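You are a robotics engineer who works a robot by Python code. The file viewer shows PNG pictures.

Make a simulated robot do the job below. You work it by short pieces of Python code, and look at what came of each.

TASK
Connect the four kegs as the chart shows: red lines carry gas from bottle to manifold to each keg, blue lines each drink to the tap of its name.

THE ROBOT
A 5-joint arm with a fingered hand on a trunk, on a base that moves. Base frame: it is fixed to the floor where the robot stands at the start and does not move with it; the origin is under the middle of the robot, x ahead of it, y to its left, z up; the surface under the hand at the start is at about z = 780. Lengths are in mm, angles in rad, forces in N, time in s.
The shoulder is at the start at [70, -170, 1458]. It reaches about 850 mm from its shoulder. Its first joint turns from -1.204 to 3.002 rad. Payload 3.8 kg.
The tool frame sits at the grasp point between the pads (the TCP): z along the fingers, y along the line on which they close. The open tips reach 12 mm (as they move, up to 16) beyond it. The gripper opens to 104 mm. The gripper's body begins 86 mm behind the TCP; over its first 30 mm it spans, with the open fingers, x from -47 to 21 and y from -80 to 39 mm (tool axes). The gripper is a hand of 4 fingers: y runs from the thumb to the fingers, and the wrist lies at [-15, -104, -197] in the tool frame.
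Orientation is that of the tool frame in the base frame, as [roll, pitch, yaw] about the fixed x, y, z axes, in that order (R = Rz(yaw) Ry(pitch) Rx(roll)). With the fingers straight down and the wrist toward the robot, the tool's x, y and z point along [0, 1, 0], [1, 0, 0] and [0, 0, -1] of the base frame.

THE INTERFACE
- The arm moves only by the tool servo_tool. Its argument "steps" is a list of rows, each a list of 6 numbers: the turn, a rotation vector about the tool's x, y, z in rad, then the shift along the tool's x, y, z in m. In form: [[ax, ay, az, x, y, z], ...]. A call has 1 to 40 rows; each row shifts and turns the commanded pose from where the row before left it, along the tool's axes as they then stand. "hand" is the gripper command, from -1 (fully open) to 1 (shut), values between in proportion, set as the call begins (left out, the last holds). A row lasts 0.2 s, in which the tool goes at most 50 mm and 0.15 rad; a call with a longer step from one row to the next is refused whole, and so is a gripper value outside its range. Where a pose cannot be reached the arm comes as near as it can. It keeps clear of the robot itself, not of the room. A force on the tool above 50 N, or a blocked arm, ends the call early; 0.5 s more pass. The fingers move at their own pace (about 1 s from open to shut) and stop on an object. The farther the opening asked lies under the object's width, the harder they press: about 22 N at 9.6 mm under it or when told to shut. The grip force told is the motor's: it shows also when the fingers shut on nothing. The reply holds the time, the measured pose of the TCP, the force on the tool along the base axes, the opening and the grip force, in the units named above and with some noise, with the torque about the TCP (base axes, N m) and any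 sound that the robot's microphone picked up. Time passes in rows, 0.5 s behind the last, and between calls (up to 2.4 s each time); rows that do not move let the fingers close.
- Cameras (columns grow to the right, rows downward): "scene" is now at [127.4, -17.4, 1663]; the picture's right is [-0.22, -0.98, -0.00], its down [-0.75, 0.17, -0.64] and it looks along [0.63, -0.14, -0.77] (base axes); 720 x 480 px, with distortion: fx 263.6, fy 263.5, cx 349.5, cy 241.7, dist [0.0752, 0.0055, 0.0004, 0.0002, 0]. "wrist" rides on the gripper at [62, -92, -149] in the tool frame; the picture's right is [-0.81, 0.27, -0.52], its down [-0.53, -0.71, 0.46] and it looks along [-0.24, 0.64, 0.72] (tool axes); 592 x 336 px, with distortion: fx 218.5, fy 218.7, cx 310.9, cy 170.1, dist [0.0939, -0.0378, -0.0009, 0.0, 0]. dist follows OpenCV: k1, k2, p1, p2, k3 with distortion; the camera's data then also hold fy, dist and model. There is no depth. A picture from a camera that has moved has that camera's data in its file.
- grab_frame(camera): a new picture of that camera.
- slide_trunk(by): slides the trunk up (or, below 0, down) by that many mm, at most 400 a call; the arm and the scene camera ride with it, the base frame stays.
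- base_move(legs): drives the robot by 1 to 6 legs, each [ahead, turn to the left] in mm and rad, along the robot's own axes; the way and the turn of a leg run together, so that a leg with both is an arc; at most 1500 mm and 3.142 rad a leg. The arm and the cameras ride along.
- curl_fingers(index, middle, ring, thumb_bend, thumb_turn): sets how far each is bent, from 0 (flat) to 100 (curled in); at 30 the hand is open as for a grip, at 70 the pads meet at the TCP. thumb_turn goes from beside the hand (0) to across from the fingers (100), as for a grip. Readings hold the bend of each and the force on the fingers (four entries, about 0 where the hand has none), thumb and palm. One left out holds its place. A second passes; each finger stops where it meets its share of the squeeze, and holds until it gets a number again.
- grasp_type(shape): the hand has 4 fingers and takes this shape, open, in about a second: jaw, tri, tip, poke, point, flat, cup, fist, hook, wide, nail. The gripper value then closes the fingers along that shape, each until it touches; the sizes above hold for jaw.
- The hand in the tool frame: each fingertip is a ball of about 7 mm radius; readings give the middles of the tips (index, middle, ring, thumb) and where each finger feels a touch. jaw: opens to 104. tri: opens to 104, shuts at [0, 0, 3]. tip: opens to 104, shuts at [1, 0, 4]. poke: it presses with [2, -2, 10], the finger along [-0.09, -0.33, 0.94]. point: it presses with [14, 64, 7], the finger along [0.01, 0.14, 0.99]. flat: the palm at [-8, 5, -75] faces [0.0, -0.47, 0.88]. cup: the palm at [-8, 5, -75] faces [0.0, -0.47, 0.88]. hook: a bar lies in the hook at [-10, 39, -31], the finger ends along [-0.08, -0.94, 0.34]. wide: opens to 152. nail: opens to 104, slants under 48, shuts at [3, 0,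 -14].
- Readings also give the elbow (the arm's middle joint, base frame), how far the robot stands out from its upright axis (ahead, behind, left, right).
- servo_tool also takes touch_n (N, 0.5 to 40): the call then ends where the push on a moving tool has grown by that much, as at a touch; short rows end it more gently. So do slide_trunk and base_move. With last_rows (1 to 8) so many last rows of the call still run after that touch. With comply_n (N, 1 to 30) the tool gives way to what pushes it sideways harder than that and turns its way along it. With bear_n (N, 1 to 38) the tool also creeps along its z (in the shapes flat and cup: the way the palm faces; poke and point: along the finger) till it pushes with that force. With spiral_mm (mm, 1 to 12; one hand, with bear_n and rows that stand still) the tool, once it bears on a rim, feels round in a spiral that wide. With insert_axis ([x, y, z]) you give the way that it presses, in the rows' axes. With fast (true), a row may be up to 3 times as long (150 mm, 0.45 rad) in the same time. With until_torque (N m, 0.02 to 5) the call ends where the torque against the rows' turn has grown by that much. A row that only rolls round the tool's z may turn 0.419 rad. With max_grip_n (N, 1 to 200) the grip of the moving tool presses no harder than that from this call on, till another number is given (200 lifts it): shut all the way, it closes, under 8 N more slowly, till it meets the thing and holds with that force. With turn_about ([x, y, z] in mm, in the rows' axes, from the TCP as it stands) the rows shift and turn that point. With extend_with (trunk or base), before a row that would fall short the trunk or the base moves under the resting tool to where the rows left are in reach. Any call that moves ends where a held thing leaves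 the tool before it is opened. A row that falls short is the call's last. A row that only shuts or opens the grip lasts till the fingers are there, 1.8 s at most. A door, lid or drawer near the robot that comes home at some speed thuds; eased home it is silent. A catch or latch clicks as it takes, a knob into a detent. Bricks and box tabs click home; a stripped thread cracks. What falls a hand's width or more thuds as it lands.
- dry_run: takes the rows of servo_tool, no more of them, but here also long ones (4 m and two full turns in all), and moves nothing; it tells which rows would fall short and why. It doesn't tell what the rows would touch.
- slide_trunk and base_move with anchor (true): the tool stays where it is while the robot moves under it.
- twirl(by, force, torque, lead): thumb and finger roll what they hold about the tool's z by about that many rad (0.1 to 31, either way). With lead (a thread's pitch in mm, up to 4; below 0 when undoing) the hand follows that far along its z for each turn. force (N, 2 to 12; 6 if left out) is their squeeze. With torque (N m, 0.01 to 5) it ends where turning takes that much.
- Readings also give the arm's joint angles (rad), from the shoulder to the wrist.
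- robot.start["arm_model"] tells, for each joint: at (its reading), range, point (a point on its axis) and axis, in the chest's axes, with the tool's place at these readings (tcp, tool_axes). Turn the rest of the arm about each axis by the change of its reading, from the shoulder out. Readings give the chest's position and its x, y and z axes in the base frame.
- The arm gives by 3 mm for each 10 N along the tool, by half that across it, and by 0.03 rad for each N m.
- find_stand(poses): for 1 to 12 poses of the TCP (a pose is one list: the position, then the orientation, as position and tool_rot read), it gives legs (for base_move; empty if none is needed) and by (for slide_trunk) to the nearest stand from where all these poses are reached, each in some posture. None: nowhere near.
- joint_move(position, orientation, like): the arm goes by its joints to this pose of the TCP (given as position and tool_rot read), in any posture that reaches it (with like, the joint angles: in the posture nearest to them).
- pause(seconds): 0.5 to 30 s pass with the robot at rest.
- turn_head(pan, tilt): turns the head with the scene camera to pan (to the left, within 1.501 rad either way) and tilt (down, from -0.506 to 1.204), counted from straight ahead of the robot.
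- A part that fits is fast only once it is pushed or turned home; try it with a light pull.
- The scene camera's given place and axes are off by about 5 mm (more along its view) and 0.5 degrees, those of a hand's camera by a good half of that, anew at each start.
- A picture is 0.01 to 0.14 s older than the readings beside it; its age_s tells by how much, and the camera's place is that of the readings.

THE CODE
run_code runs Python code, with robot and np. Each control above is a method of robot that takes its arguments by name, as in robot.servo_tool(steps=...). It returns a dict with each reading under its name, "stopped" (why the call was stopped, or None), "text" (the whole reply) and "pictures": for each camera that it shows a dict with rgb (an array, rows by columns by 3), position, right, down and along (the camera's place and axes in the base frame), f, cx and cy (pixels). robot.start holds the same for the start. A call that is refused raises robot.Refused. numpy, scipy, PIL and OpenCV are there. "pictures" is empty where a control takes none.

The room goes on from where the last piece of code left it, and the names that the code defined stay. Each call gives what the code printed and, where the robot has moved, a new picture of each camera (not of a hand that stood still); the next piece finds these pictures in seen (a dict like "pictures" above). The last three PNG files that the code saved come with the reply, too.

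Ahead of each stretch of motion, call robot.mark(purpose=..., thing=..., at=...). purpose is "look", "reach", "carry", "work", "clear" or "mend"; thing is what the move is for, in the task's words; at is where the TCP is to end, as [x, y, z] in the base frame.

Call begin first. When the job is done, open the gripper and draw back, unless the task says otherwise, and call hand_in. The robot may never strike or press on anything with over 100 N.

Request:
begin()

```text
The code runs in /workdir/runs/start0.
time_s: 0.0
position: [413.0, -154.9, 1157.5]
tool_rot: [-3.14, 0.0, 1.57]
ft_force: [-0.6, 0.2, 0.2]
ft_torque: [0.0, 0.0, -0.02]
grip_width: 103.5
gripper_force: 0.0
shape: jaw
bend: [30.0, 30.0, 30.0, 30.0, 97.0]
finger forces: [0.0, 0.0, 0.0, 0.0, 0.0, 0.0]
fingertips: [[5.8, 57.5, 2.5], [-10.8, 58.5, 4.6], [-28.1, 58.7, -0.1], [0.8, -59.1, 2.5]]
joint angles: [0.124, 0.002, 0.0, 2.498, 0.0, -1.976, 0.0]
elbow: [140.3, -169.1, 1124.4]
trunk travel left (down, up): [-910.0, 30.0]
robot x, y, heading: [1.4, 5.3, 0.0]
stands out: [489.0, 272.0, 309.0, 309.0]
chest position: [0.4, -0.7, 1457.2]
chest axes: [[1.0, 0.0, 0.0], [0.0, 1.0, 0.0001], [0.0, -0.0001, 1.0]]
head pan, tilt: [-0.218, 0.874]
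at 0 s; pictures: scene, wrist
```

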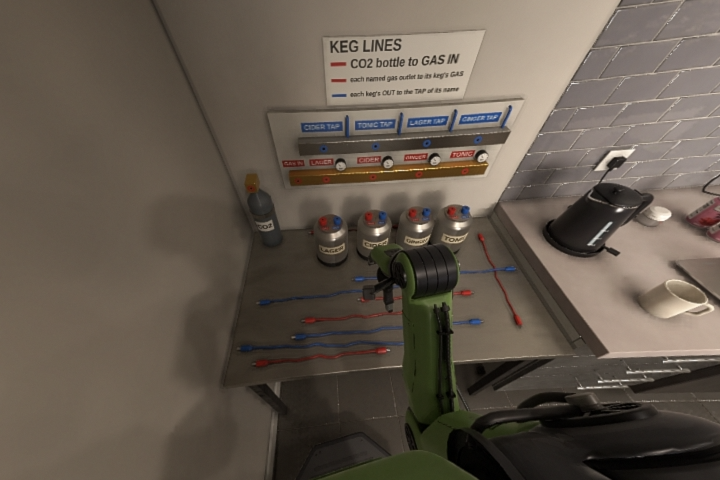

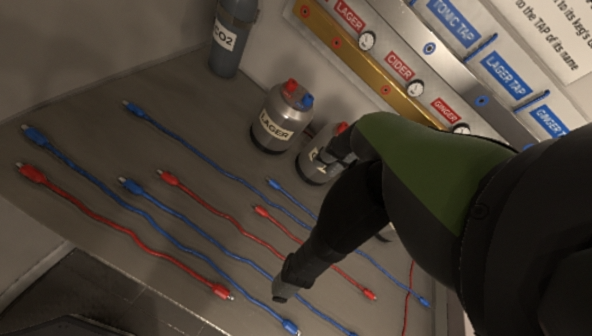

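```python
import cv2, json
from PIL import Image
print(robot.start.keys())
for k,v in robot.start.items():
    if k not in('pictures','text'): print(k,v)
for c,p in robot.start['pictures'].items():
    print(c,{k:v for k,v in p.items() if k!='rgb'})
def crop(p,box,s,name):
    im=Image.fromarray(p['rgb'] if isinstance(p,dict) else p).crop(box)
    im=im.resize((int(im.width*s),int(im.height*s)),Image.LANCZOS); im.save(name)
P=robot.start['pictures']
crop(P['scene'],(230,80,550,280),4,'a.png')
crop(P['scene'],(220,220,560,400),4,'b.png')
crop(P['wrist'],(0,0,592,336),2.5,'c.png')
print([m for m in dir(robot) if not m.startswith('_')])
```

```text
dict_keys(['stopped', 'text', 'time_s', 'position', 'tool_rot', 'ft_force', 'ft_torque', 'grip_width', 'gripper_force', 'shape', 'bend', 'finger forces', 'fingertips', 'joint angles', 'elbow', 'trunk travel left (down, up)', 'robot x, y, heading', 'stands out', 'chest position', 'chest axes', 'head pan, tilt', 'pictures', 'arm_model'])
stopped None
time_s 0.0
position [413.0, -154.9, 1157.5]
tool_rot [-3.14, 0.0, 1.57]
ft_force [-0.6, 0.2, 0.2]
ft_torque [0.0, 0.0, -0.02]
grip_width 103.5
gripper_force 0.0
shape jaw
bend [30.0, 30.0, 30.0, 30.0, 97.0]
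finger forces [0.0, 0.0, 0.0, 0.0, 0.0, 0.0]
fingertips [[5.8, 57.5, 2.5], [-10.8, 58.5, 4.6], [-28.1, 58.7, -0.1], [0.8, -59.1, 2.5]]
joint angles [0.124, 0.002, 0.0, 2.498, 0.0, -1.976, 0.0]
elbow [140.3, -169.1, 1124.4]
trunk travel left (down, up) [-910.0, 30.0]
robot x, y, heading [1.4, 5.3, 0.0]
stands out [489.0, 272.0, 309.0, 309.0]
chest position [0.4, -0.7, 1457.2]
chest axes [[1.0, 0.0, 0.0], [0.0, 1.0, 0.0001], [0.0, -0.0001, 1.0]]
head pan, tilt [-0.218, 0.874]
arm_model {'at': [0.12392, 0.00157, 0.0, 2.49704, 0.0, -1.97501, 0.0007], 'range': [[-1.15192, 2.96706], [-0.40143, 2.56563], [0.0, 0.0], [0.03491, 2.51327], [0.0, 0.0], [-2.00713, 2.00713], [-3.00197, 3.00197]], 'point': [[69.9, -100.2, 0.1], [69.9, -169.4, 0.1], [82.5, -169.6, -101.0], [141.3, -169.9, -333.2], [212.2, -169.9, -269.2], [308.1, -169.6, -102.0], [341.2, -169.7, -145.9]], 'axis': [[0.0, -1.0, 0.0001], [-0.9923, 0.0, -0.1236], [0.0, 0.0, 0.0], [-0.0002, -1.0, 0.0016], [0.0, 0.0, 0.0], [-0.0002, -1.0, 0.0016], [0.6019, -0.0014, -0.7986]], 'slides': [False, False, False, False, False, False, False], 'tcp': [412.5, -154.9, -299.3], 'tool_axes': [[0.0008, 1.0, -0.0012], [1.0, -0.0008, 0.0001], [0.0001, -0.0012, -1.0]]}
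scene {'position': array([ 127.4,  -17.4, 1663. ]), 'right': array([-2.169e-01, -9.762e-01, -1.000e-04]), 'down': array([-0.7489,  0.1664, -0.6415]), 'along': array([ 0.6262, -0.139 , -0.7671]), 'f': 263.6, 'cx': 349.5, 'cy': 241.7, 'fy': 263.5, 'dist': array([0.0752, 0.0055, 0.0004, 0.0002, 0.    ]), 'model': 'radial', 'age_s': 0.048}
wrist {'position': array([ 321.3,  -93.8, 1307.9]), 'right': array([ 0.2738, -0.8104,  0.5179]), 'down': array([-0.7146, -0.5319, -0.4544]), 'along': array([ 0.6437, -0.2456, -0.7248]), 'f': 218.5, 'cx': 310.9, 'cy': 170.1, 'fy': 218.7, 'dist': array([ 0.0939, -0.0378, -0.0009,  0.    ,  0.    ]), 'model': 'radial', 'age_s': 0.039}
['Refused', 'start']
at 0 s; pictures: a.png, b.png, c.png
```

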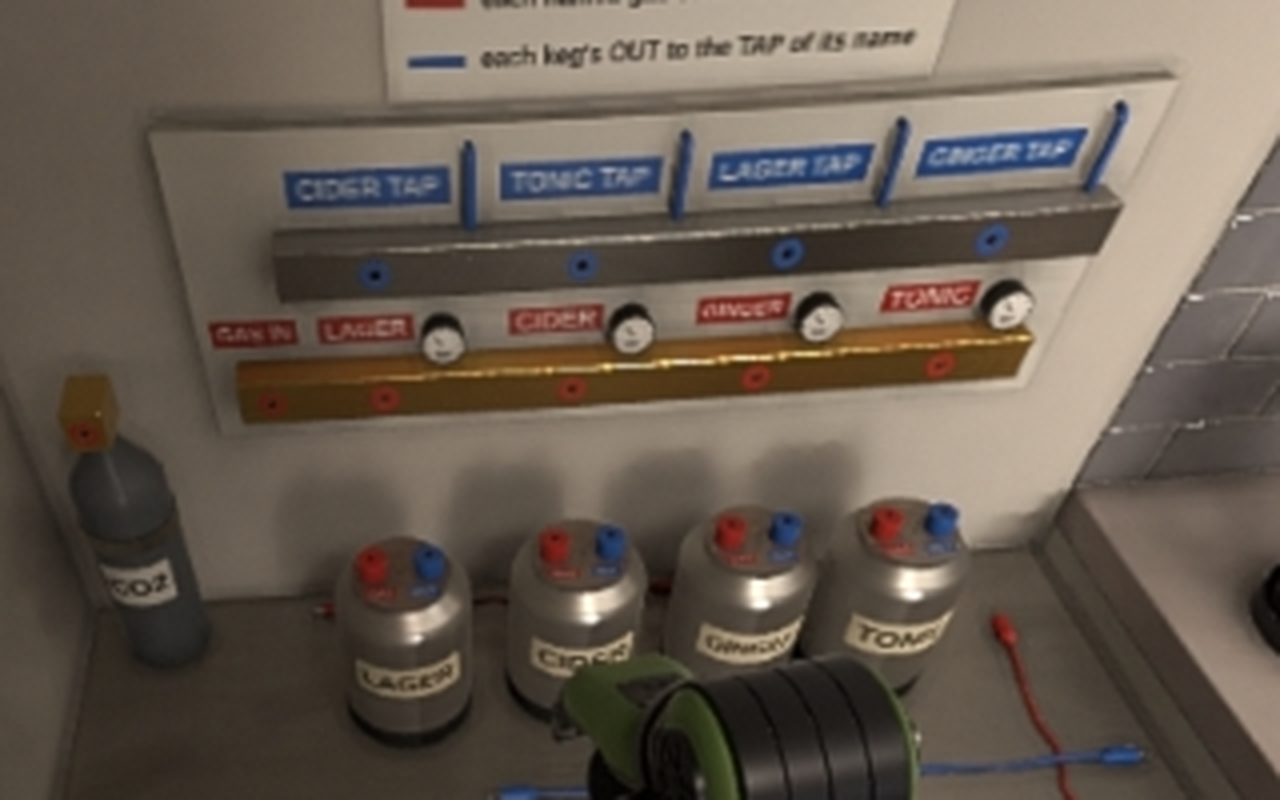

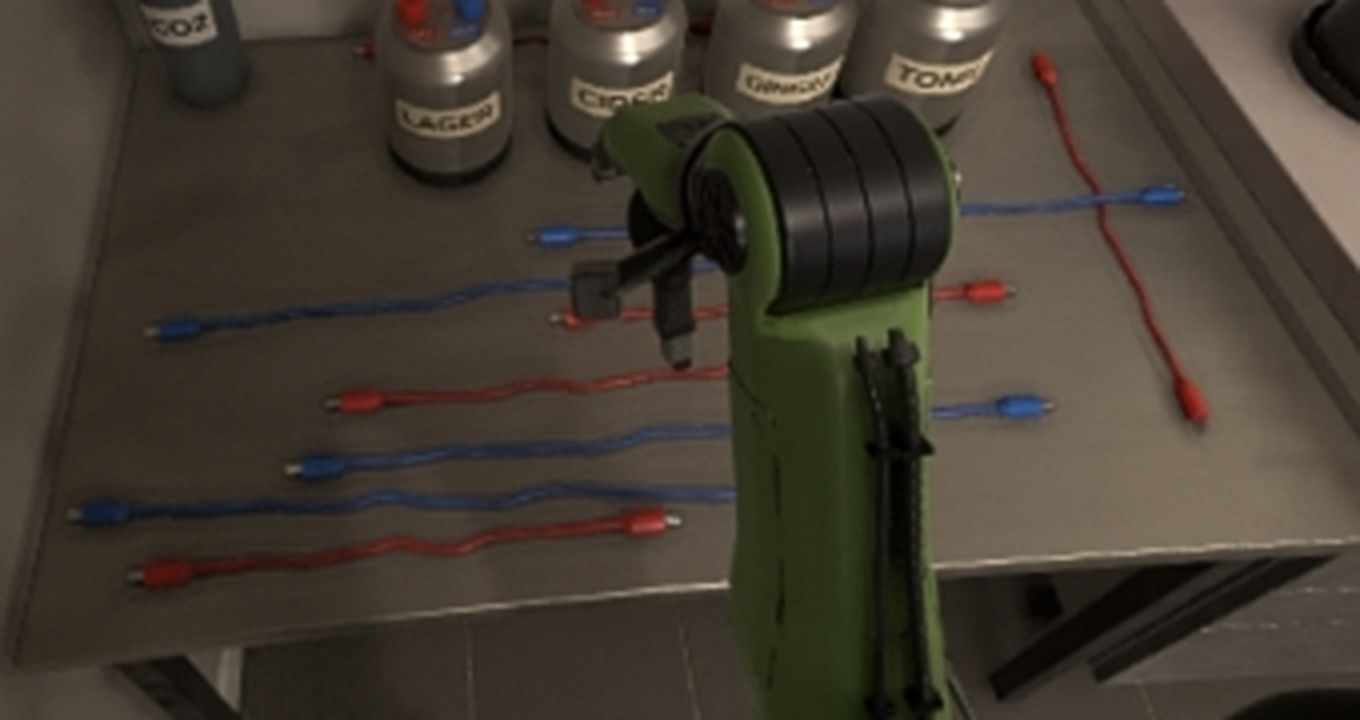

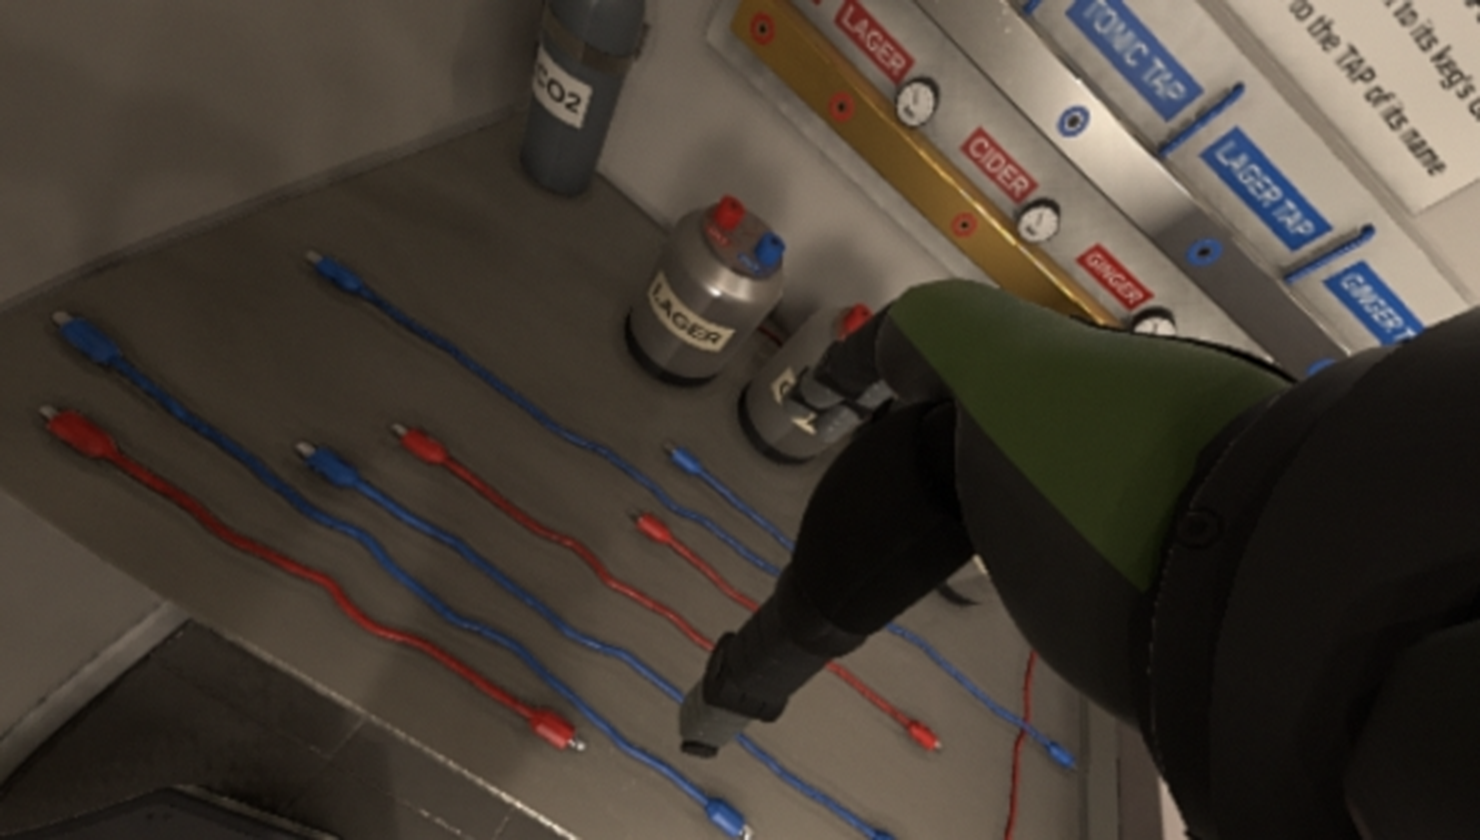

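```python
from scipy.spatial.transform import Rotation as Rot
from scipy.optimize import least_squares
np.set_printoptions(precision=3,suppress=True,linewidth=160)
def Kof(p): return np.array([[p['f'],0,p['cx']],[0,p['fy'],p['cy']],[0,0,1.]])
def Rof(p):
    R=np.array([p['right'],p['down'],p['along']],float).T
    u,s,vt=np.linalg.svd(R); return u@vt
def ray(p,uv):
    n=cv2.undistortPointsIter(np.array([[uv]],float),Kof(p),np.array(p['dist'],float),None,None,(3,100,1e-9))[0,0]
    d=Rof(p)@np.array([n[0],n[1],1.]); return d/np.linalg.norm(d)
def proj(p,X):
    X=np.atleast_2d(np.array(X,float)); c=(X-p['position'])@Rof(p)
    uv,_=cv2.projectPoints(c,np.zeros(3),np.zeros(3),Kof(p),np.array(p['dist'],float)); return uv[:,0].squeeze()
def onplane(p,uv,ax,val):
    d=ray(p,uv); t=(val-p['position'][ax])/d[ax]; return p['position']+t*d
def tri(obs):
    A=np.zeros((3,3));b=np.zeros(3)
    for p,uv in obs:
        d=ray(p,uv);M=np.eye(3)-np.outer(d,d);A+=M;b+=M@p['position']
    X=np.linalg.solve(A,b)
    return X,[np.round(proj(p,X)-uv,1) for p,uv in obs]
def avg(cam,n=6):
    ps=[robot.grab_frame(camera=cam)['pictures'][cam] for _ in range(n)]
    q=dict(ps[-1]); q['rgb']=np.clip(np.mean([p['rgb'].astype(float) for p in ps],0)+.5,0,255).astype(np.uint8)
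    for k in('position','right','down','along'): q[k]=np.mean([p[k] for p in ps],0)
    return q
def zoom(p,box,s,name,gain=1.0,grid=10,marks=None):
    rgb=p['rgb'] if isinstance(p,dict) else p
    x0,y0,x1,y1=[int(v) for v in box]
    im=np.array(Image.fromarray(rgb).crop((x0,y0,x1,y1)).resize((int((x1-x0)*s),int((y1-y0)*s)),Image.BICUBIC))
    im=np.clip(255*(im/255.)**(1/gain),0,255).astype(np.uint8).copy()
    if grid:
        for x in range((x0//grid+1)*grid,x1,grid):
            X=int((x-x0+.5)*s); cv2.line(im,(X,0),(X,8),(255,255,0),1); cv2.putText(im,str(x),(X-12,20),0,.38,(255,255,0),1)
        for y in range((y0//grid+1)*grid,y1,grid):
            Y=int((y-y0+.5)*s); cv2.line(im,(0,Y),(8,Y),(255,255,0),1); cv2.putText(im,str(y),(10,Y+4),0,.38,(255,255,0),1)
    if marks is not None:
        for m in np.atleast_2d(marks):
            cv2.drawMarker(im,(int((m[0]-x0+.5)*s),int((m[1]-y0+.5)*s)),(0,255,0),cv2.MARKER_CROSS,9,1)
    if name: Image.fromarray(im).save(name)
    return im
S0=avg('scene'); W0=avg('wrist')
print(S0['position'],W0['position'])
# coloured blobs
def blobs(p,col,thr=25,minA=4):
    a=p['rgb'].astype(float)
    m=(a[...,0]-1.45*np.maximum(a[...,1],a[...,2])) if col=='r' else (a[...,2]-1.1*a[...,0])
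    n,l,st,ce=cv2.connectedComponentsWithStats((m>thr).astype(np.uint8))
    out=[]
    for i in range(1,n):
        if st[i,4]>=minA: out.append((np.round(ce[i],1).tolist(),st[i].tolist()))
    return out
for p in(S0,W0):
    for c in'rb':
        print(c);[print('  ',b) for b in blobs(p,c,15)]
zoom(S0,(230,120,530,260),5,'a.png',1.3,20)
zoom(W0,(180,0,592,200),3.6,'b.png',1.3,20)
```

```text
[ 127.4  -17.4 1663. ] [ 321.3  -93.8 1307.9]
r
   ([338.0, 63.8], [331, 62, 15, 4, 47])
   ([338.2, 80.0], [332, 79, 14, 3, 40])
   ([461.5, 153.6], [450, 150, 25, 8, 116])
   ([415.0, 156.8], [404, 153, 24, 8, 121])
   ([361.1, 159.4], [358, 157, 8, 6, 34])
   ([373.2, 157.2], [372, 157, 3, 2, 4])
   ([378.2, 158.5], [376, 156, 5, 6, 17])
   ([316.6, 161.4], [310, 159, 15, 6, 66])
   ([330.5, 162.1], [327, 159, 6, 6, 17])
   ([367.9, 160.3], [367, 159, 3, 4, 7])
   ([292.8, 163.1], [283, 160, 21, 7, 98])
   ([373.2, 160.2], [372, 160, 3, 2, 4])
   ([464.6, 170.5], [461, 167, 8, 8, 53])
   ([418.5, 173.9], [415, 171, 8, 7, 50])
   ([372.5, 176.8], [369, 174, 8, 7, 46])
   ([325.7, 179.1], [322, 176, 9, 7, 51])
   ([297.6, 180.5], [294, 178, 8, 6, 39])
   ([250.7, 188.1], [247, 185, 8, 7, 41])
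   ([451.5, 211.8], [447, 207, 10, 11, 78])
   ([412.5, 213.9], [409, 209, 8, 12, 75])
   ([707.7, 218.0], [697, 209, 23, 17, 259])
   ([368.5, 217.0], [365, 212, 8, 12, 74])
   ([323.1, 222.6], [319, 217, 10, 13, 88])
   ([717.0, 234.1], [714, 231, 6, 6, 21])
   ([483.6, 245.5], [478, 234, 16, 33, 74])
   ([511.2, 307.3], [495, 273, 27, 52, 118])
   ([463.7, 292.6], [454, 290, 18, 6, 70])
   ([379.0, 297.7], [377, 297, 5, 3, 10])
   ([397.2, 297.6], [395, 297, 5, 2, 9])
   ([363.0, 299.6], [361, 298, 6, 4, 17])
   ([367.8, 315.2], [352, 313, 32, 5, 61])
   ([394.1, 312.7], [387, 312, 14, 2, 20])
   ([320.1, 319.2], [305, 317, 42, 7, 133])
   ([322.5, 356.2], [256, 347, 131, 20, 387])
b
   ([339.3, 95.1], [333, 94, 13, 3, 29])
   ([506.4, 116.9], [502, 107, 10, 20, 47])
   ([453.1, 120.4], [450, 111, 7, 20, 46])
   ([479.7, 117.7], [459, 112, 43, 12, 370])
   ([400.1, 124.1], [398, 114, 5, 20, 47])
   ([347.0, 126.7], [346, 117, 3, 20, 57])
   ([427.3, 121.2], [407, 116, 41, 11, 356])
   ([374.5, 124.2], [355, 120, 40, 10, 319])
   ([322.4, 126.3], [302, 122, 40, 10, 298])
   ([477.5, 139.4], [474, 136, 8, 8, 45])
   ([426.4, 142.9], [423, 140, 8, 7, 46])
   ([375.2, 145.9], [372, 143, 7, 7, 38])
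   ([323.1, 148.3], [320, 145, 7, 7, 37])
   ([465.0, 210.3], [462, 207, 7, 9, 49])
   ([426.0, 212.0], [423, 208, 7, 9, 51])
   ([382.2, 215.7], [379, 212, 7, 10, 51])
   ([336.9, 220.6], [334, 217, 7, 9, 49])
   ([507.8, 268.6], [497, 267, 18, 4, 50])
   ([491.0, 269.7], [488, 269, 6, 2, 9])
   ([463.7, 271.7], [461, 271, 6, 2, 9])
   ([359.4, 278.5], [355, 277, 11, 4, 37])
   ([264.6, 301.7], [260, 300, 10, 5, 34])
   ([470.5, 321.6], [454, 319, 27, 6, 78])
   ([379.3, 328.8], [376, 328, 8, 3, 10])
   ([324.0, 333.7], [320, 333, 9, 2, 9])
   ([303.1, 335.8], [296, 334, 23, 5, 58])
   ([321.7, 344.3], [310, 343, 26, 3, 36])
   ([392.7, 343.0], [383, 343, 20, 2, 21])
   ([246.2, 347.9], [241, 346, 12, 5, 48])
r
   ([348.8, 15.5], [334, 0, 31, 33, 325])
   ([304.5, 10.9], [300, 4, 10, 14, 100])
   ([336.0, 42.2], [331, 36, 11, 13, 110])
   ([398.5, 65.4], [385, 52, 30, 29, 220])
   ([398.0, 65.0], [397, 64, 3, 3, 7])
   ([289.9, 87.1], [283, 78, 15, 20, 180])
   ([385.1, 89.5], [380, 85, 11, 10, 87])
   ([445.2, 110.5], [431, 98, 30, 26, 306])
   ([341.8, 127.6], [336, 122, 13, 12, 101])
   ([120.0, 228.7], [19, 164, 211, 135, 1415])
   ([212.7, 208.5], [160, 171, 125, 88, 631])
   ([273.9, 221.1], [255, 205, 48, 39, 242])
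   ([410.9, 274.5], [410, 261, 4, 27, 51])
   ([356.4, 284.2], [331, 265, 44, 35, 211])
   ([405.3, 314.9], [402, 293, 8, 43, 98])
b
   ([412.2, 1.9], [410, 0, 6, 5, 20])
   ([454.1, 21.4], [427, 0, 54, 48, 892])
   ([480.5, 48.0], [464, 35, 33, 27, 135])
   ([428.3, 47.3], [424, 43, 11, 11, 38])
   ([505.7, 75.5], [481, 51, 52, 49, 1007])
   ([532.0, 101.8], [514, 91, 36, 22, 131])
   ([307.1, 99.9], [302, 93, 12, 14, 109])
   ([481.1, 100.3], [474, 95, 15, 11, 109])
   ([136.4, 110.4], [127, 103, 23, 17, 135])
   ([549.3, 121.3], [530, 105, 40, 33, 630])
   ([158.4, 125.5], [154, 122, 9, 7, 15])
   ([159.7, 228.7], [25, 128, 273, 207, 1264])
   ([170.3, 133.3], [168, 132, 6, 4, 9])
   ([199.6, 154.0], [175, 136, 48, 36, 100])
   ([527.0, 146.1], [523, 144, 10, 6, 34])
   ([229.5, 175.0], [227, 174, 6, 3, 10])
   ([272.1, 202.5], [234, 177, 76, 52, 146])
   ([284.7, 192.6], [269, 179, 47, 39, 151])
   ([184.9, 221.1], [123, 180, 150, 100, 639])
   ([383.6, 270.7], [355, 250, 54, 40, 125])
   ([422.0, 300.1], [412, 292, 18, 15, 82])
   ([326.1, 317.2], [295, 294, 62, 42, 208])
at 0 s; pictures: a.png, b.png
```

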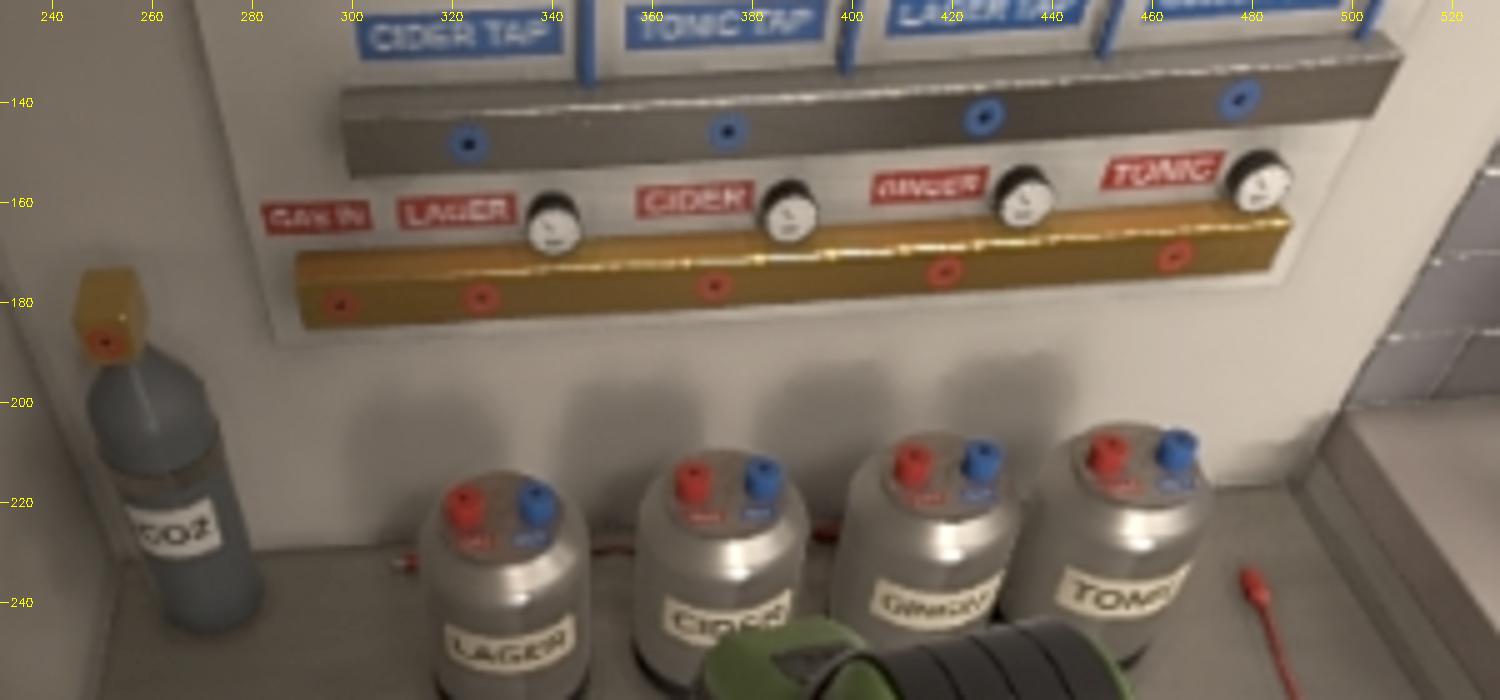

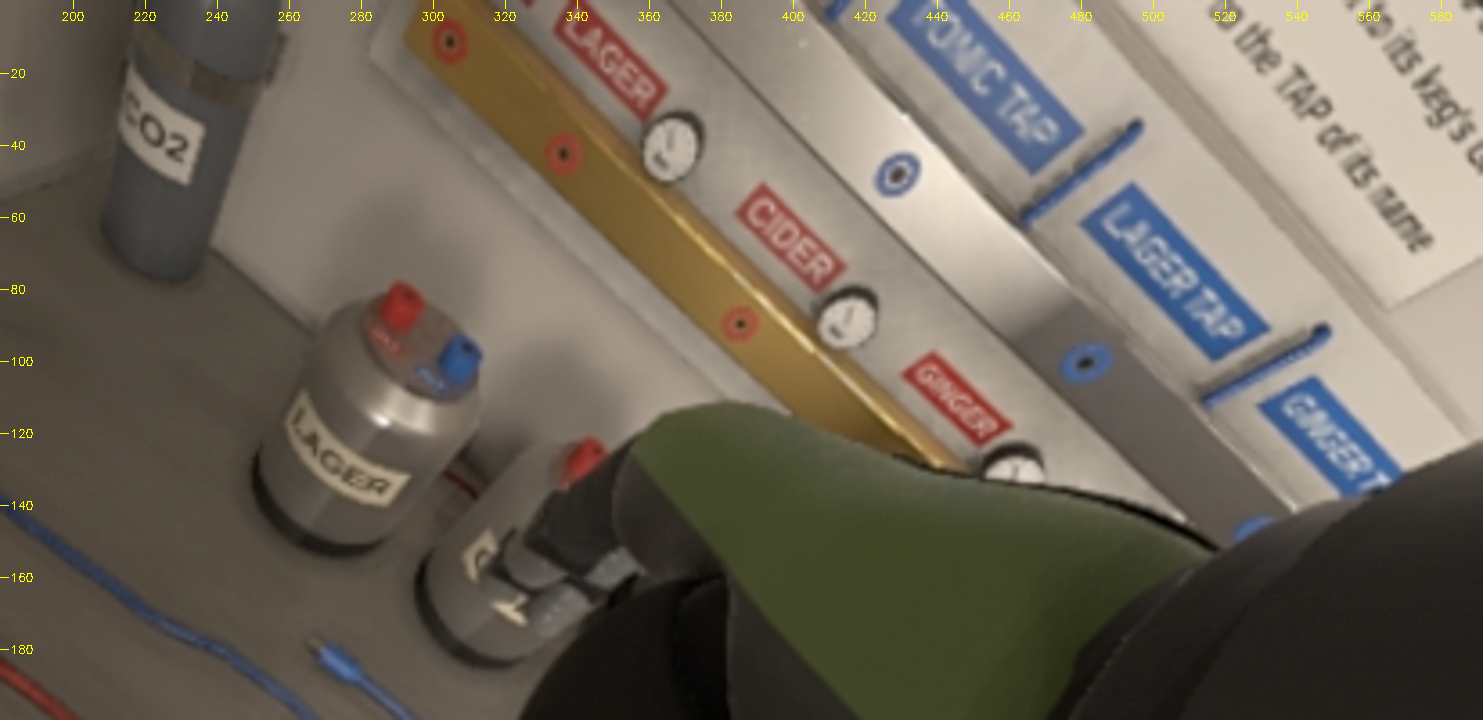

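```python
pairs={'gasin':((297.6,180.5),(304.5,10.9)),'gL':((325.7,179.1),(336.0,42.2)),'gC':((372.5,176.8),(385.1,89.5)),
'tT':((375.2,145.9),(428.5,47.8)),'tL':((426.4,142.9),(481.1,100.3)),
'kLg':((322.3,219.6),(291.6,81.2)),'kLo':((336.8,218.2),(309.3,95.8)),'kCg':((368.4,214.2),(343.6,124.2))}
for k,(a,b) in pairs.items(): print(k,*tri([(S0,a),(W0,b)]))
pl={'R1L':((261.3,363),(31,172.5)),'R1R':((380.8,350.2),(220.5,291.3)),'B1L':((245.5,348),(34.5,136)),'B2L':((299,336.5),(131,185.5)),'R2L':((309,320),(168,177.5)),'B3L':((264.3,302),(134,108.7)),'B4L':((359,278.5),(273.8,183.8)),'R3R':((466,292.5),(369,294)),'B4R':((510,268.5),(425,302))}
for k,(a,b) in pl.items(): print(k,*tri([(S0,a),(W0,b)]))
# top-down rectified view
def rect(p,z,xr=(250,850),yr=(-680,380),s=1.3):
    ys=np.arange(yr[1],yr[0],-1/s); xs=np.arange(xr[1],xr[0],-1/s)
    Y,X=np.meshgrid(ys,xs); Pp=np.stack([X,Y,np.full_like(X,z)],-1).reshape(-1,3)
    c=(Pp-p['position'])@Rof(p); x=c[:,0]/c[:,2];y=c[:,1]/c[:,2];r2=x*x+y*y;k1,k2,p1,p2,k3=p['dist']
    f=1+k1*r2+k2*r2*r2; u=p['f']*(x*f+2*p1*x*y+p2*(r2+2*x*x))+p['cx']; v=p['fy']*(y*f+p1*(r2+2*y*y)+2*p2*x*y)+p['cy']
    u[(c[:,2]<=1)|(r2>3.2)]=-9
    im=cv2.remap(p['rgb'],u.reshape(X.shape).astype('f4'),v.reshape(X.shape).astype('f4'),cv2.INTER_CUBIC)
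    im=np.clip(255*(im/255.)**.7,0,255).astype(np.uint8).copy()
    for yy in range(int(np.ceil(yr[0]/50)*50),int(yr[1]),50):
        U=int((yr[1]-yy)*s);cv2.line(im,(U,0),(U,8),(255,255,0));cv2.putText(im,str(yy),(U-14,20),0,.38,(255,255,0))
    for xx in range(int(np.ceil(xr[0]/50)*50),int(xr[1]),50):
        V=int((xr[1]-xx)*s);cv2.line(im,(0,V),(8,V),(255,255,0));cv2.putText(im,str(xx),(10,V+4),0,.38,(255,255,0))
    return im
Image.fromarray(rect(S0,787)).save('a.png');Image.fromarray(rect(W0,787)).save('b.png')
```

```text
gasin [ 915.787  -10.001 1085.57 ] [array([ 1.4, -0.8]), array([-2.4, -0.8])]
gL [ 895.826 -106.914 1089.499] [array([ 1.3, -0.5]), array([-1.9, -1. ])]
gC [ 860.292 -265.963 1097.182] [array([0.9, 0. ]), array([-0.9, -1. ])]
tT [ 868.93  -268.662 1208.01 ] [array([0.8, 0. ]), array([-0.9, -0.9])]
tL [ 843.679 -428.882 1210.008] [array([0.5, 0.2]), array([-0.4, -0.7])]
kLg [ 787.974  -70.143 1002.93 ] [array([ 1.1, -0.7]), array([-1.9, -0.5])]
kLo [ 776.548 -120.652 1009.289] [array([ 1.3, -0.5]), array([-1.9, -0.8])]
kCg [ 767.449 -229.073 1011.999] [array([ 0.4, -0. ]), array([-0.4, -0.4])]
R1L [442.575 204.444 750.295] [array([-0.5, -1. ]), array([-0.7,  1.9])]
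R1R [ 394.116 -188.948  739.796] [array([ 1.3, -0.3]), array([-2. , -0.9])]
B1L [501.607 254.581 750.557] [array([-0.3, -0.9]), array([-0.8,  1.4])]
B2L [506.107  81.857 731.368] [array([-0.4, -0.8]), array([-0.5,  1.4])]
R2L [559.309  40.744 729.67 ] [array([-0.3, -0.9]), array([-0.6,  1.4])]
B3L [653.626 190.411 761.949] [array([ 0. , -1.6]), array([-1.9,  1.7])]
B4L [ 575.594 -153.987  918.624] [array([ 1.5, -0.7]), array([-2.5, -0.8])]
R3R [ 500.835 -521.33   824.027] [array([-0.2, -1.4]), array([-1. ,  1.7])]
B4R [ 557.711 -722.651  828.983] [array([-0.4, -1.1]), array([-0.5,  1.5])]
at 0 s; pictures: a.png, b.png
```

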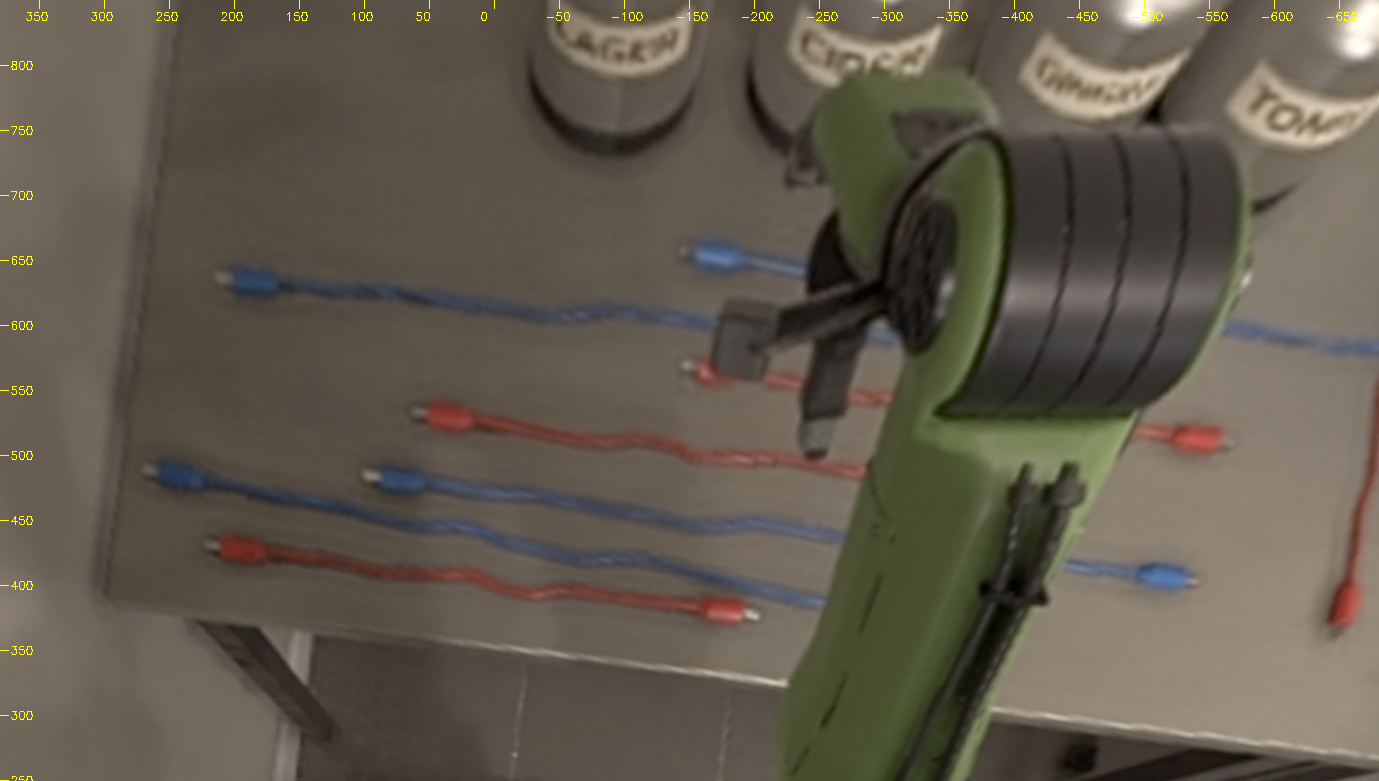

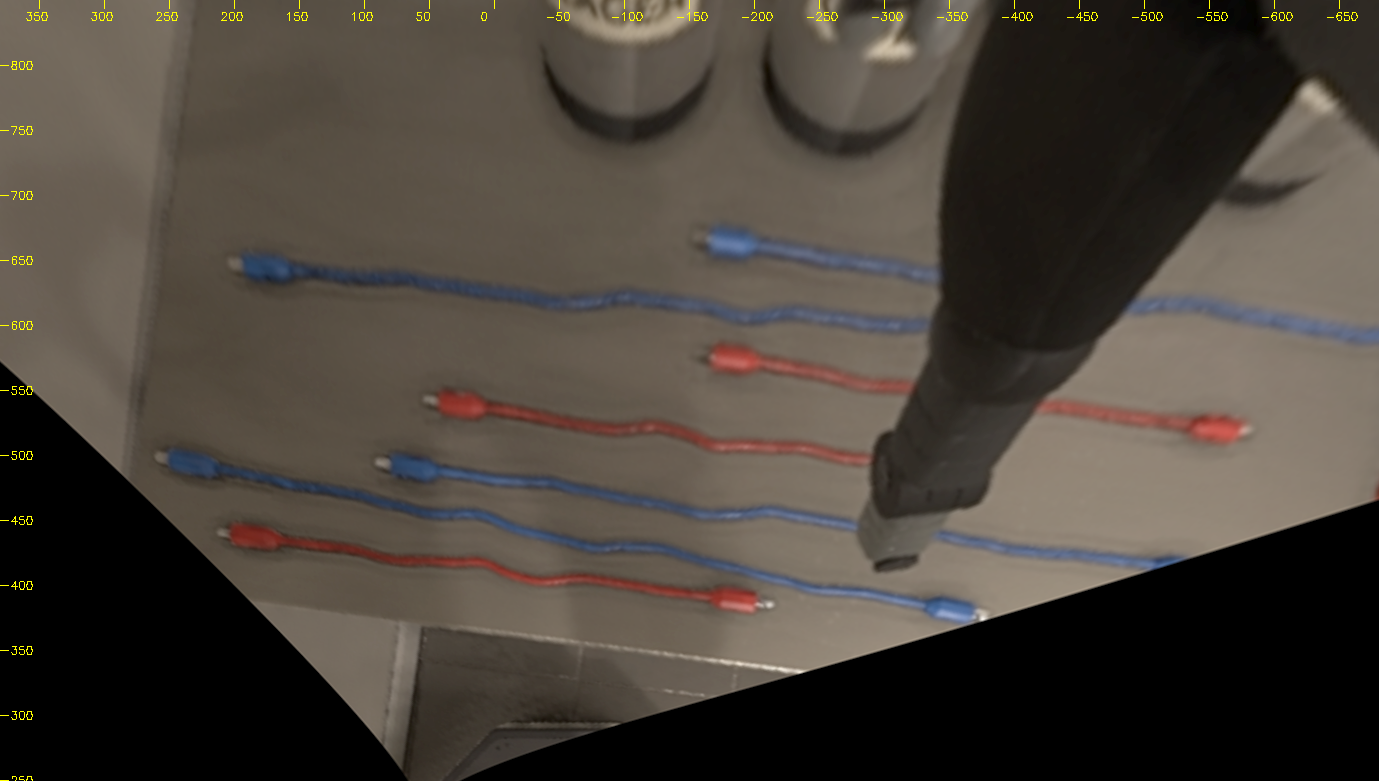

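```python
AM=robot.start['arm_model']; JI=[0,1,3,5,6]
Q0=np.array(AM['at'])[JI]; QR=np.array(AM['range'])[JI]; JP=np.array(AM['point'])[JI]; JA=np.array(AM['axis'])[JI]; JA/=np.linalg.norm(JA,axis=1)[:,None]
T0p=np.array(AM['tcp']); T0R=np.array(AM['tool_axes']).T
u,s,vt=np.linalg.svd(T0R);T0R=u@vt
def rod(a,t):
    K=np.array([[0,-a[2],a[1]],[a[2],0,-a[0]],[-a[1],a[0],0]]);return np.eye(3)+np.sin(t)*K+(1-np.cos(t))*K@K
def Rz(t): return rod([0,0,1.],t)
def fk(q,st=(0.4,-0.7,0.,1457.2),full=False):
    # st = chest x,y,heading,z
    R=Rz(st[2]);t=np.array([st[0],st[1],st[3]],float);pts=[];axs=[]
    for i in range(5):
        pts.append(R@JP[i]+t);axs.append(R@JA[i])
        Ri=rod(JA[i],q[i]-Q0[i]); t=t+R@(JP[i]-Ri@JP[i]); R=R@Ri
    if full: return R@T0p+t,R@T0R,pts,axs
    return R@T0p+t,R@T0R
print(fk(Q0)); print(T0R.T@JA[4], T0R.T@(JP[3]-T0p), T0R.T@(JP[4]-T0p))
for nm,uv in {'R5tip':(309,232),'R5r':(394,226),'R5mid':(352,229.5),'R4far':(480.3,235.5),'R4near':(518,320),'wallL':(253,232),'wallR':(487,216.5),'wallM':(295,229),'botfoot':(272,246),'B4R':(510,268.5),'cornerL':(222,386),'edgeR':(555,355)}.items(): print(nm,onplane(S0,uv,2,787 if nm[0] in 'RB' else 780))
Image.fromarray(rect(S0,787,(200,1000),(-900,380),1.1)).save('a.png')
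zoom(S0,(200,330,620,480),3.5,'b.png',1.8,20)
zoom(S0,(300,20,500,110),6,'c.png',1.,0)
```

```text
(array([ 412.9, -155.6, 1157.9]), array([[ 0.001,  1.   ,  0.   ],
       [ 1.   , -0.001, -0.001],
       [-0.001,  0.   , -1.   ]]))
[0.    0.602 0.799] [ -15.02  -104.368 -197.293] [ -15.041  -71.273 -153.389]
R5tip [936.799 -12.014 787.   ]
R5r [ 889.5   -393.892  787.   ]
R5mid [ 910.029 -202.705  787.   ]
R4far [ 753.794 -737.598  787.   ]
R4near [ 383.403 -656.06   787.   ]
wallL [996.739 230.495 780.   ]
wallR [ 858.834 -833.444  780.   ]
wallM [975.167  47.543 780.   ]
botfoot [896.805 151.668 780.   ]
B4R [ 574.424 -756.374  787.   ]
cornerL [393.123 304.843 780.   ]
edgeR [ 266.339 -697.142  780.   ]
at 0 s; pictures: a.png, b.png, c.png
```

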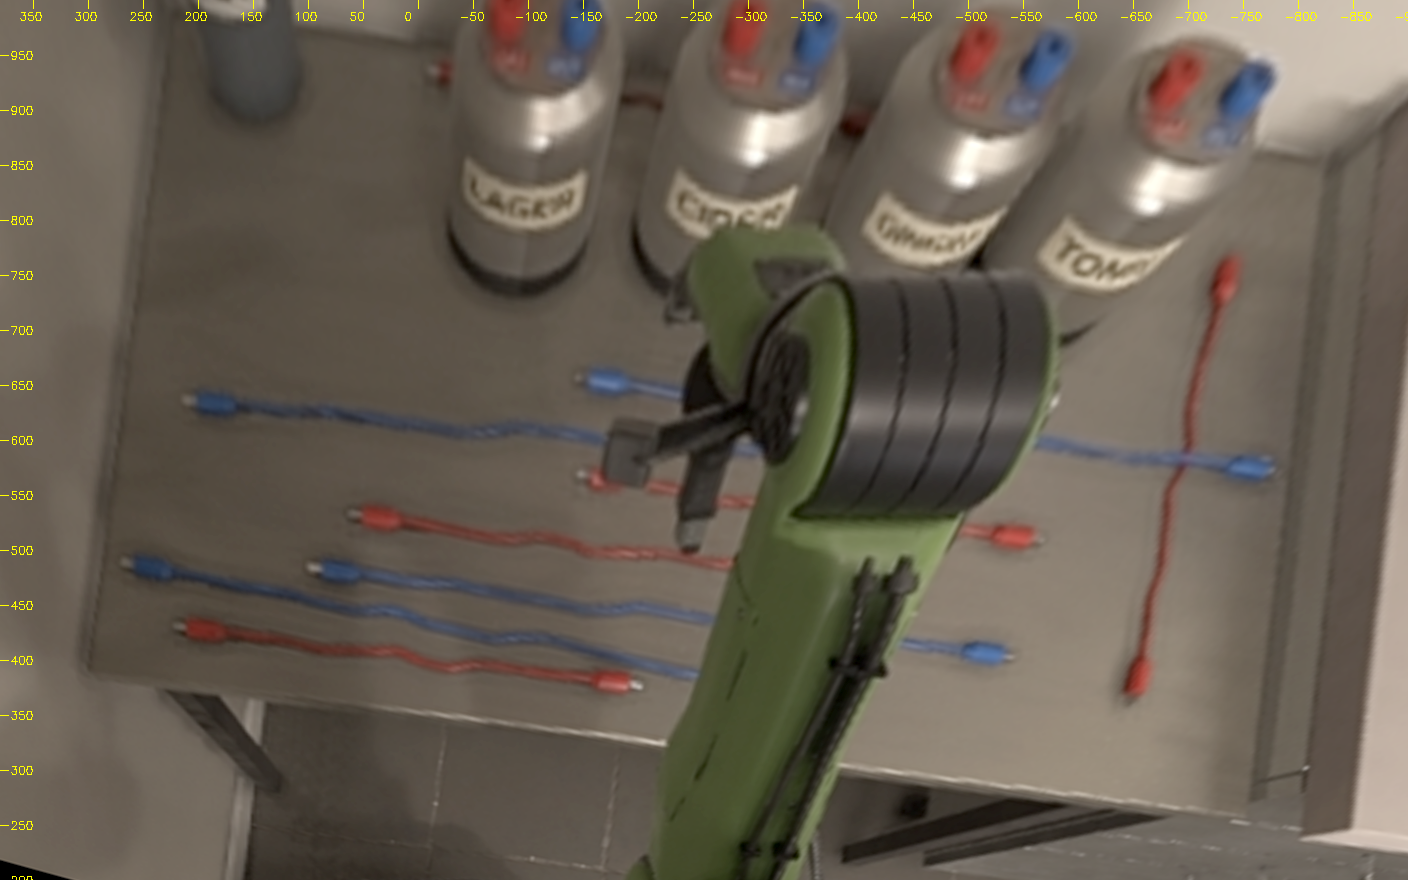

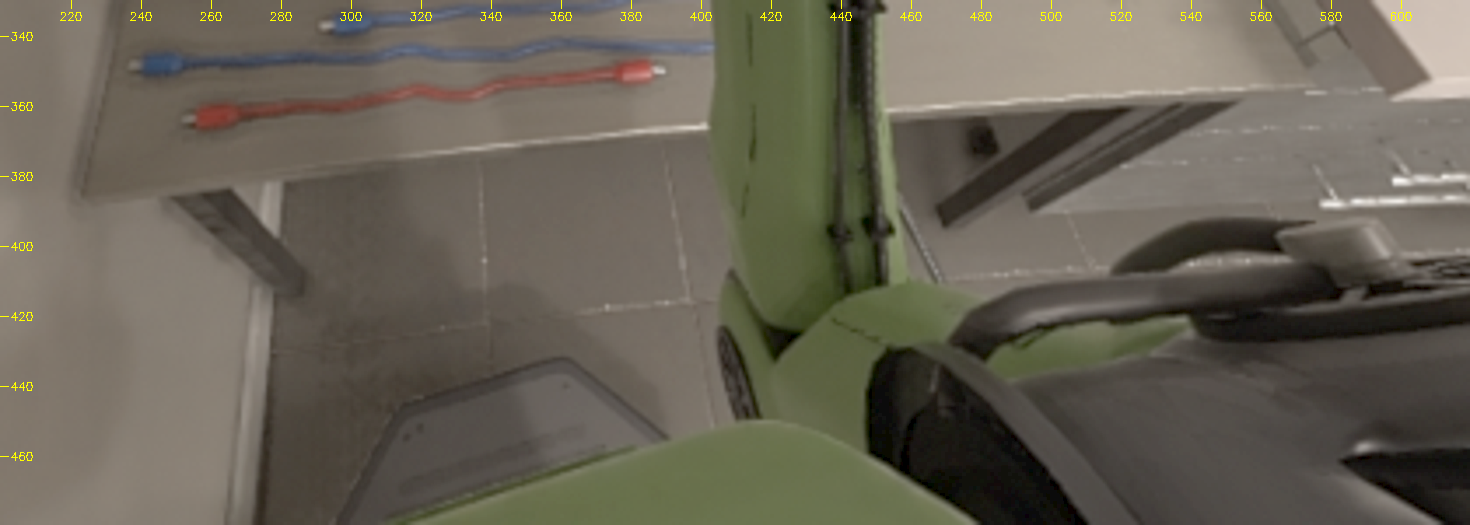

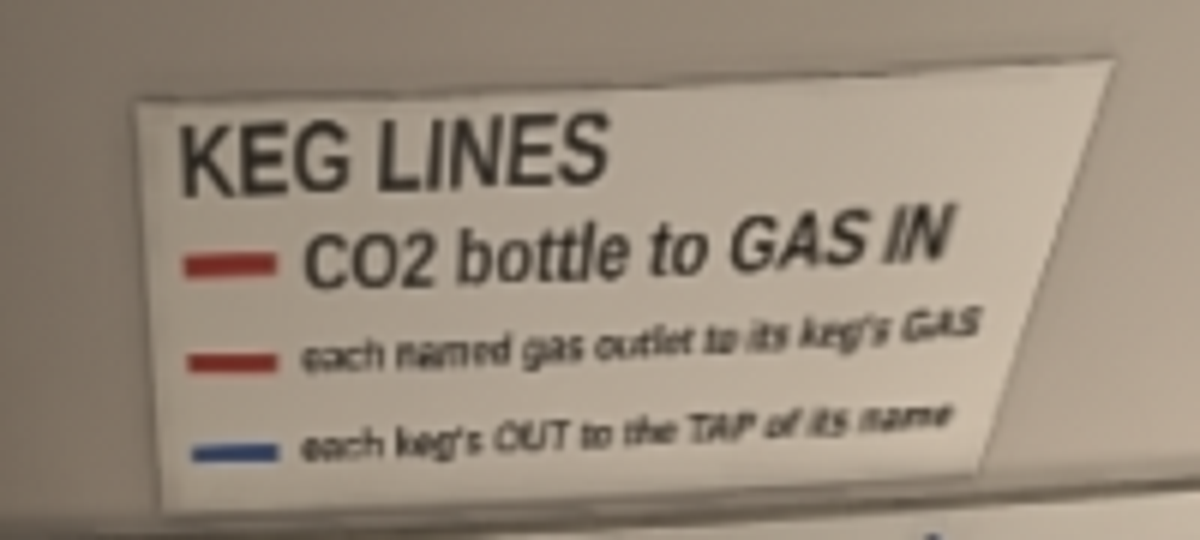

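```python
BETA=-0.127
RB=Rz(BETA)
def toB(X): return np.array(X,float)@RB
def fromB(X): return np.array(X,float)@RB.T
def onU(p,uv,U):
    d=toB(ray(p,uv));o=toB(p['position']);return o+d*(U-o[0])/d[0]
for nm,uv in {'legL foot a':(279,415),'legL foot b':(287,413),'legR foot':(469,394),'skirt':(275,420),'skirt2':(272,470),'cab':(494,390)}.items(): print(nm,toB(onplane(S0,uv,2,0)))
for z in (150,250,350):
    print(z,[onplane(S0,uv,2,z).round() for uv in((360,432),(314,446),(295,480),(390,455))],[onplane(W0,uv,2,z).round() for uv in((64,314),(70,314),(130,334),(20,334))])
sock={'bot':(250.7,188.1),'gasin':(297.6,180.5),'gL':(325.7,179.1),'gC':(372.5,176.8),'gG':(418.5,173.9),'gT':(464.6,170.5),'tC':(323.1,148.3),'tT':(375.2,145.9),'tL':(426.4,142.9),'tG':(477.5,139.4)}
for k,uv in sock.items(): print(k,onU(S0,uv,900))
posts={'kLg':(322.3,219.6),'kLo':(336.8,218.2),'kCg':(368.4,214.2),'kCo':(382.4,213.3),'kGg':(412.7,211.2),'kGo':(426.4,210),'kTg':(451.7,208.8),'kTo':(465.5,208)}
for k,uv in posts.items(): print(k,toB(onplane(S0,uv,2,1005)))
for nm,uv in {'board bl':(285,188.5),'board tl':(267,112),'board tr':(523.5,98.5),'board br':(486,176.5)}.items(): print(nm,onU(S0,uv,945))
for k,(a,b) in pl.items(): print(k,toB(onplane(S0,a,2,789)),toB(onplane(W0,b,2,789)))
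zoom(W0,(0,200,300,336),4,'a.png',1.8,20)
zoom(S0,(560,100,720,400),3,'b.png',1.3,20)
```

```text
legL foot a [380.711 342.97    0.   ]
legL foot b [384.605 302.634   0.   ]
legR foot [ 386.538 -672.609    0.   ]
skirt [362.183 361.1     0.   ]
skirt2 [179.804 353.315   0.   ]
cab [ 396.903 -812.92     0.   ]
150 [array([249., -93., 150.]), array([248., 117., 150.]), array([163., 205., 150.]), array([ 148., -201.,  150.])] [array([249., 121., 150.]), array([255., 107., 150.]), array([259., -85., 150.]), array([160., 187., 150.])]
250 [array([241., -88., 250.]), array([240., 108., 250.]), array([160., 190., 250.]), array([ 146., -189.,  250.])] [array([256., 103., 250.]), array([261.,  90., 250.]), array([264., -85., 250.]), array([174., 163., 250.])]
350 [array([233., -83., 350.]), array([232.,  99., 350.]), array([158., 176., 350.]), array([ 145., -177.,  350.])] [array([262.,  84., 350.]), array([266.,  72., 350.]), array([270., -86., 350.]), array([188., 139., 350.])]
bot [ 900.     275.03  1066.946]
gasin [ 900.     109.992 1089.647]
gL [ 900.      12.206 1089.419]
gC [ 900.    -154.124 1087.887]
gG [ 900.    -319.852 1087.881]
gT [ 900.    -485.519 1088.815]
tC [ 900.      11.96  1206.645]
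tT [ 900.    -154.523 1205.841]
tL [ 900.    -320.471 1205.443]
tG [ 900.    -485.677 1205.069]
kLg [ 785.5     34.066 1005.   ]
kLo [ 787.805  -16.796 1005.   ]
kCg [ 797.489 -130.072 1005.   ]
kCo [ 797.356 -180.373 1005.   ]
kGg [ 797.657 -289.806 1005.   ]
kGo [ 798.984 -339.703 1005.   ]
kTg [ 796.152 -430.145 1005.   ]
kTo [ 795.277 -479.402 1005.   ]
board bl [ 945.     168.594 1022.723]
board tl [ 945.     166.233 1300.685]
board tr [ 945.    -602.946 1298.687]
board br [ 945.    -609.34  1019.986]
R1L [398.006 246.003 789.   ] [410.159 239.363 789.   ]
R1R [ 398.978 -125.86   789.   ] [ 408.076 -134.369  789.   ]
B1L [448.279 301.382 789.   ] [458.666 292.305 789.   ]
B2L [466.51  134.849 789.   ] [478.039 127.076 789.   ]
R2L [519.532 102.924 789.   ] [530.295  95.825 789.   ]
B3L [603.126 262.804 789.   ] [615.823 257.016 789.   ]
B4L [668.343 -87.474 789.   ] [679.991 -95.871 789.   ]
R3R [ 575.468 -471.028  789.   ] [ 585.251 -485.077  789.   ]
B4R [ 664.373 -675.982  789.   ] [ 676.384 -697.936  789.   ]
at 0 s; pictures: a.png, b.png
```

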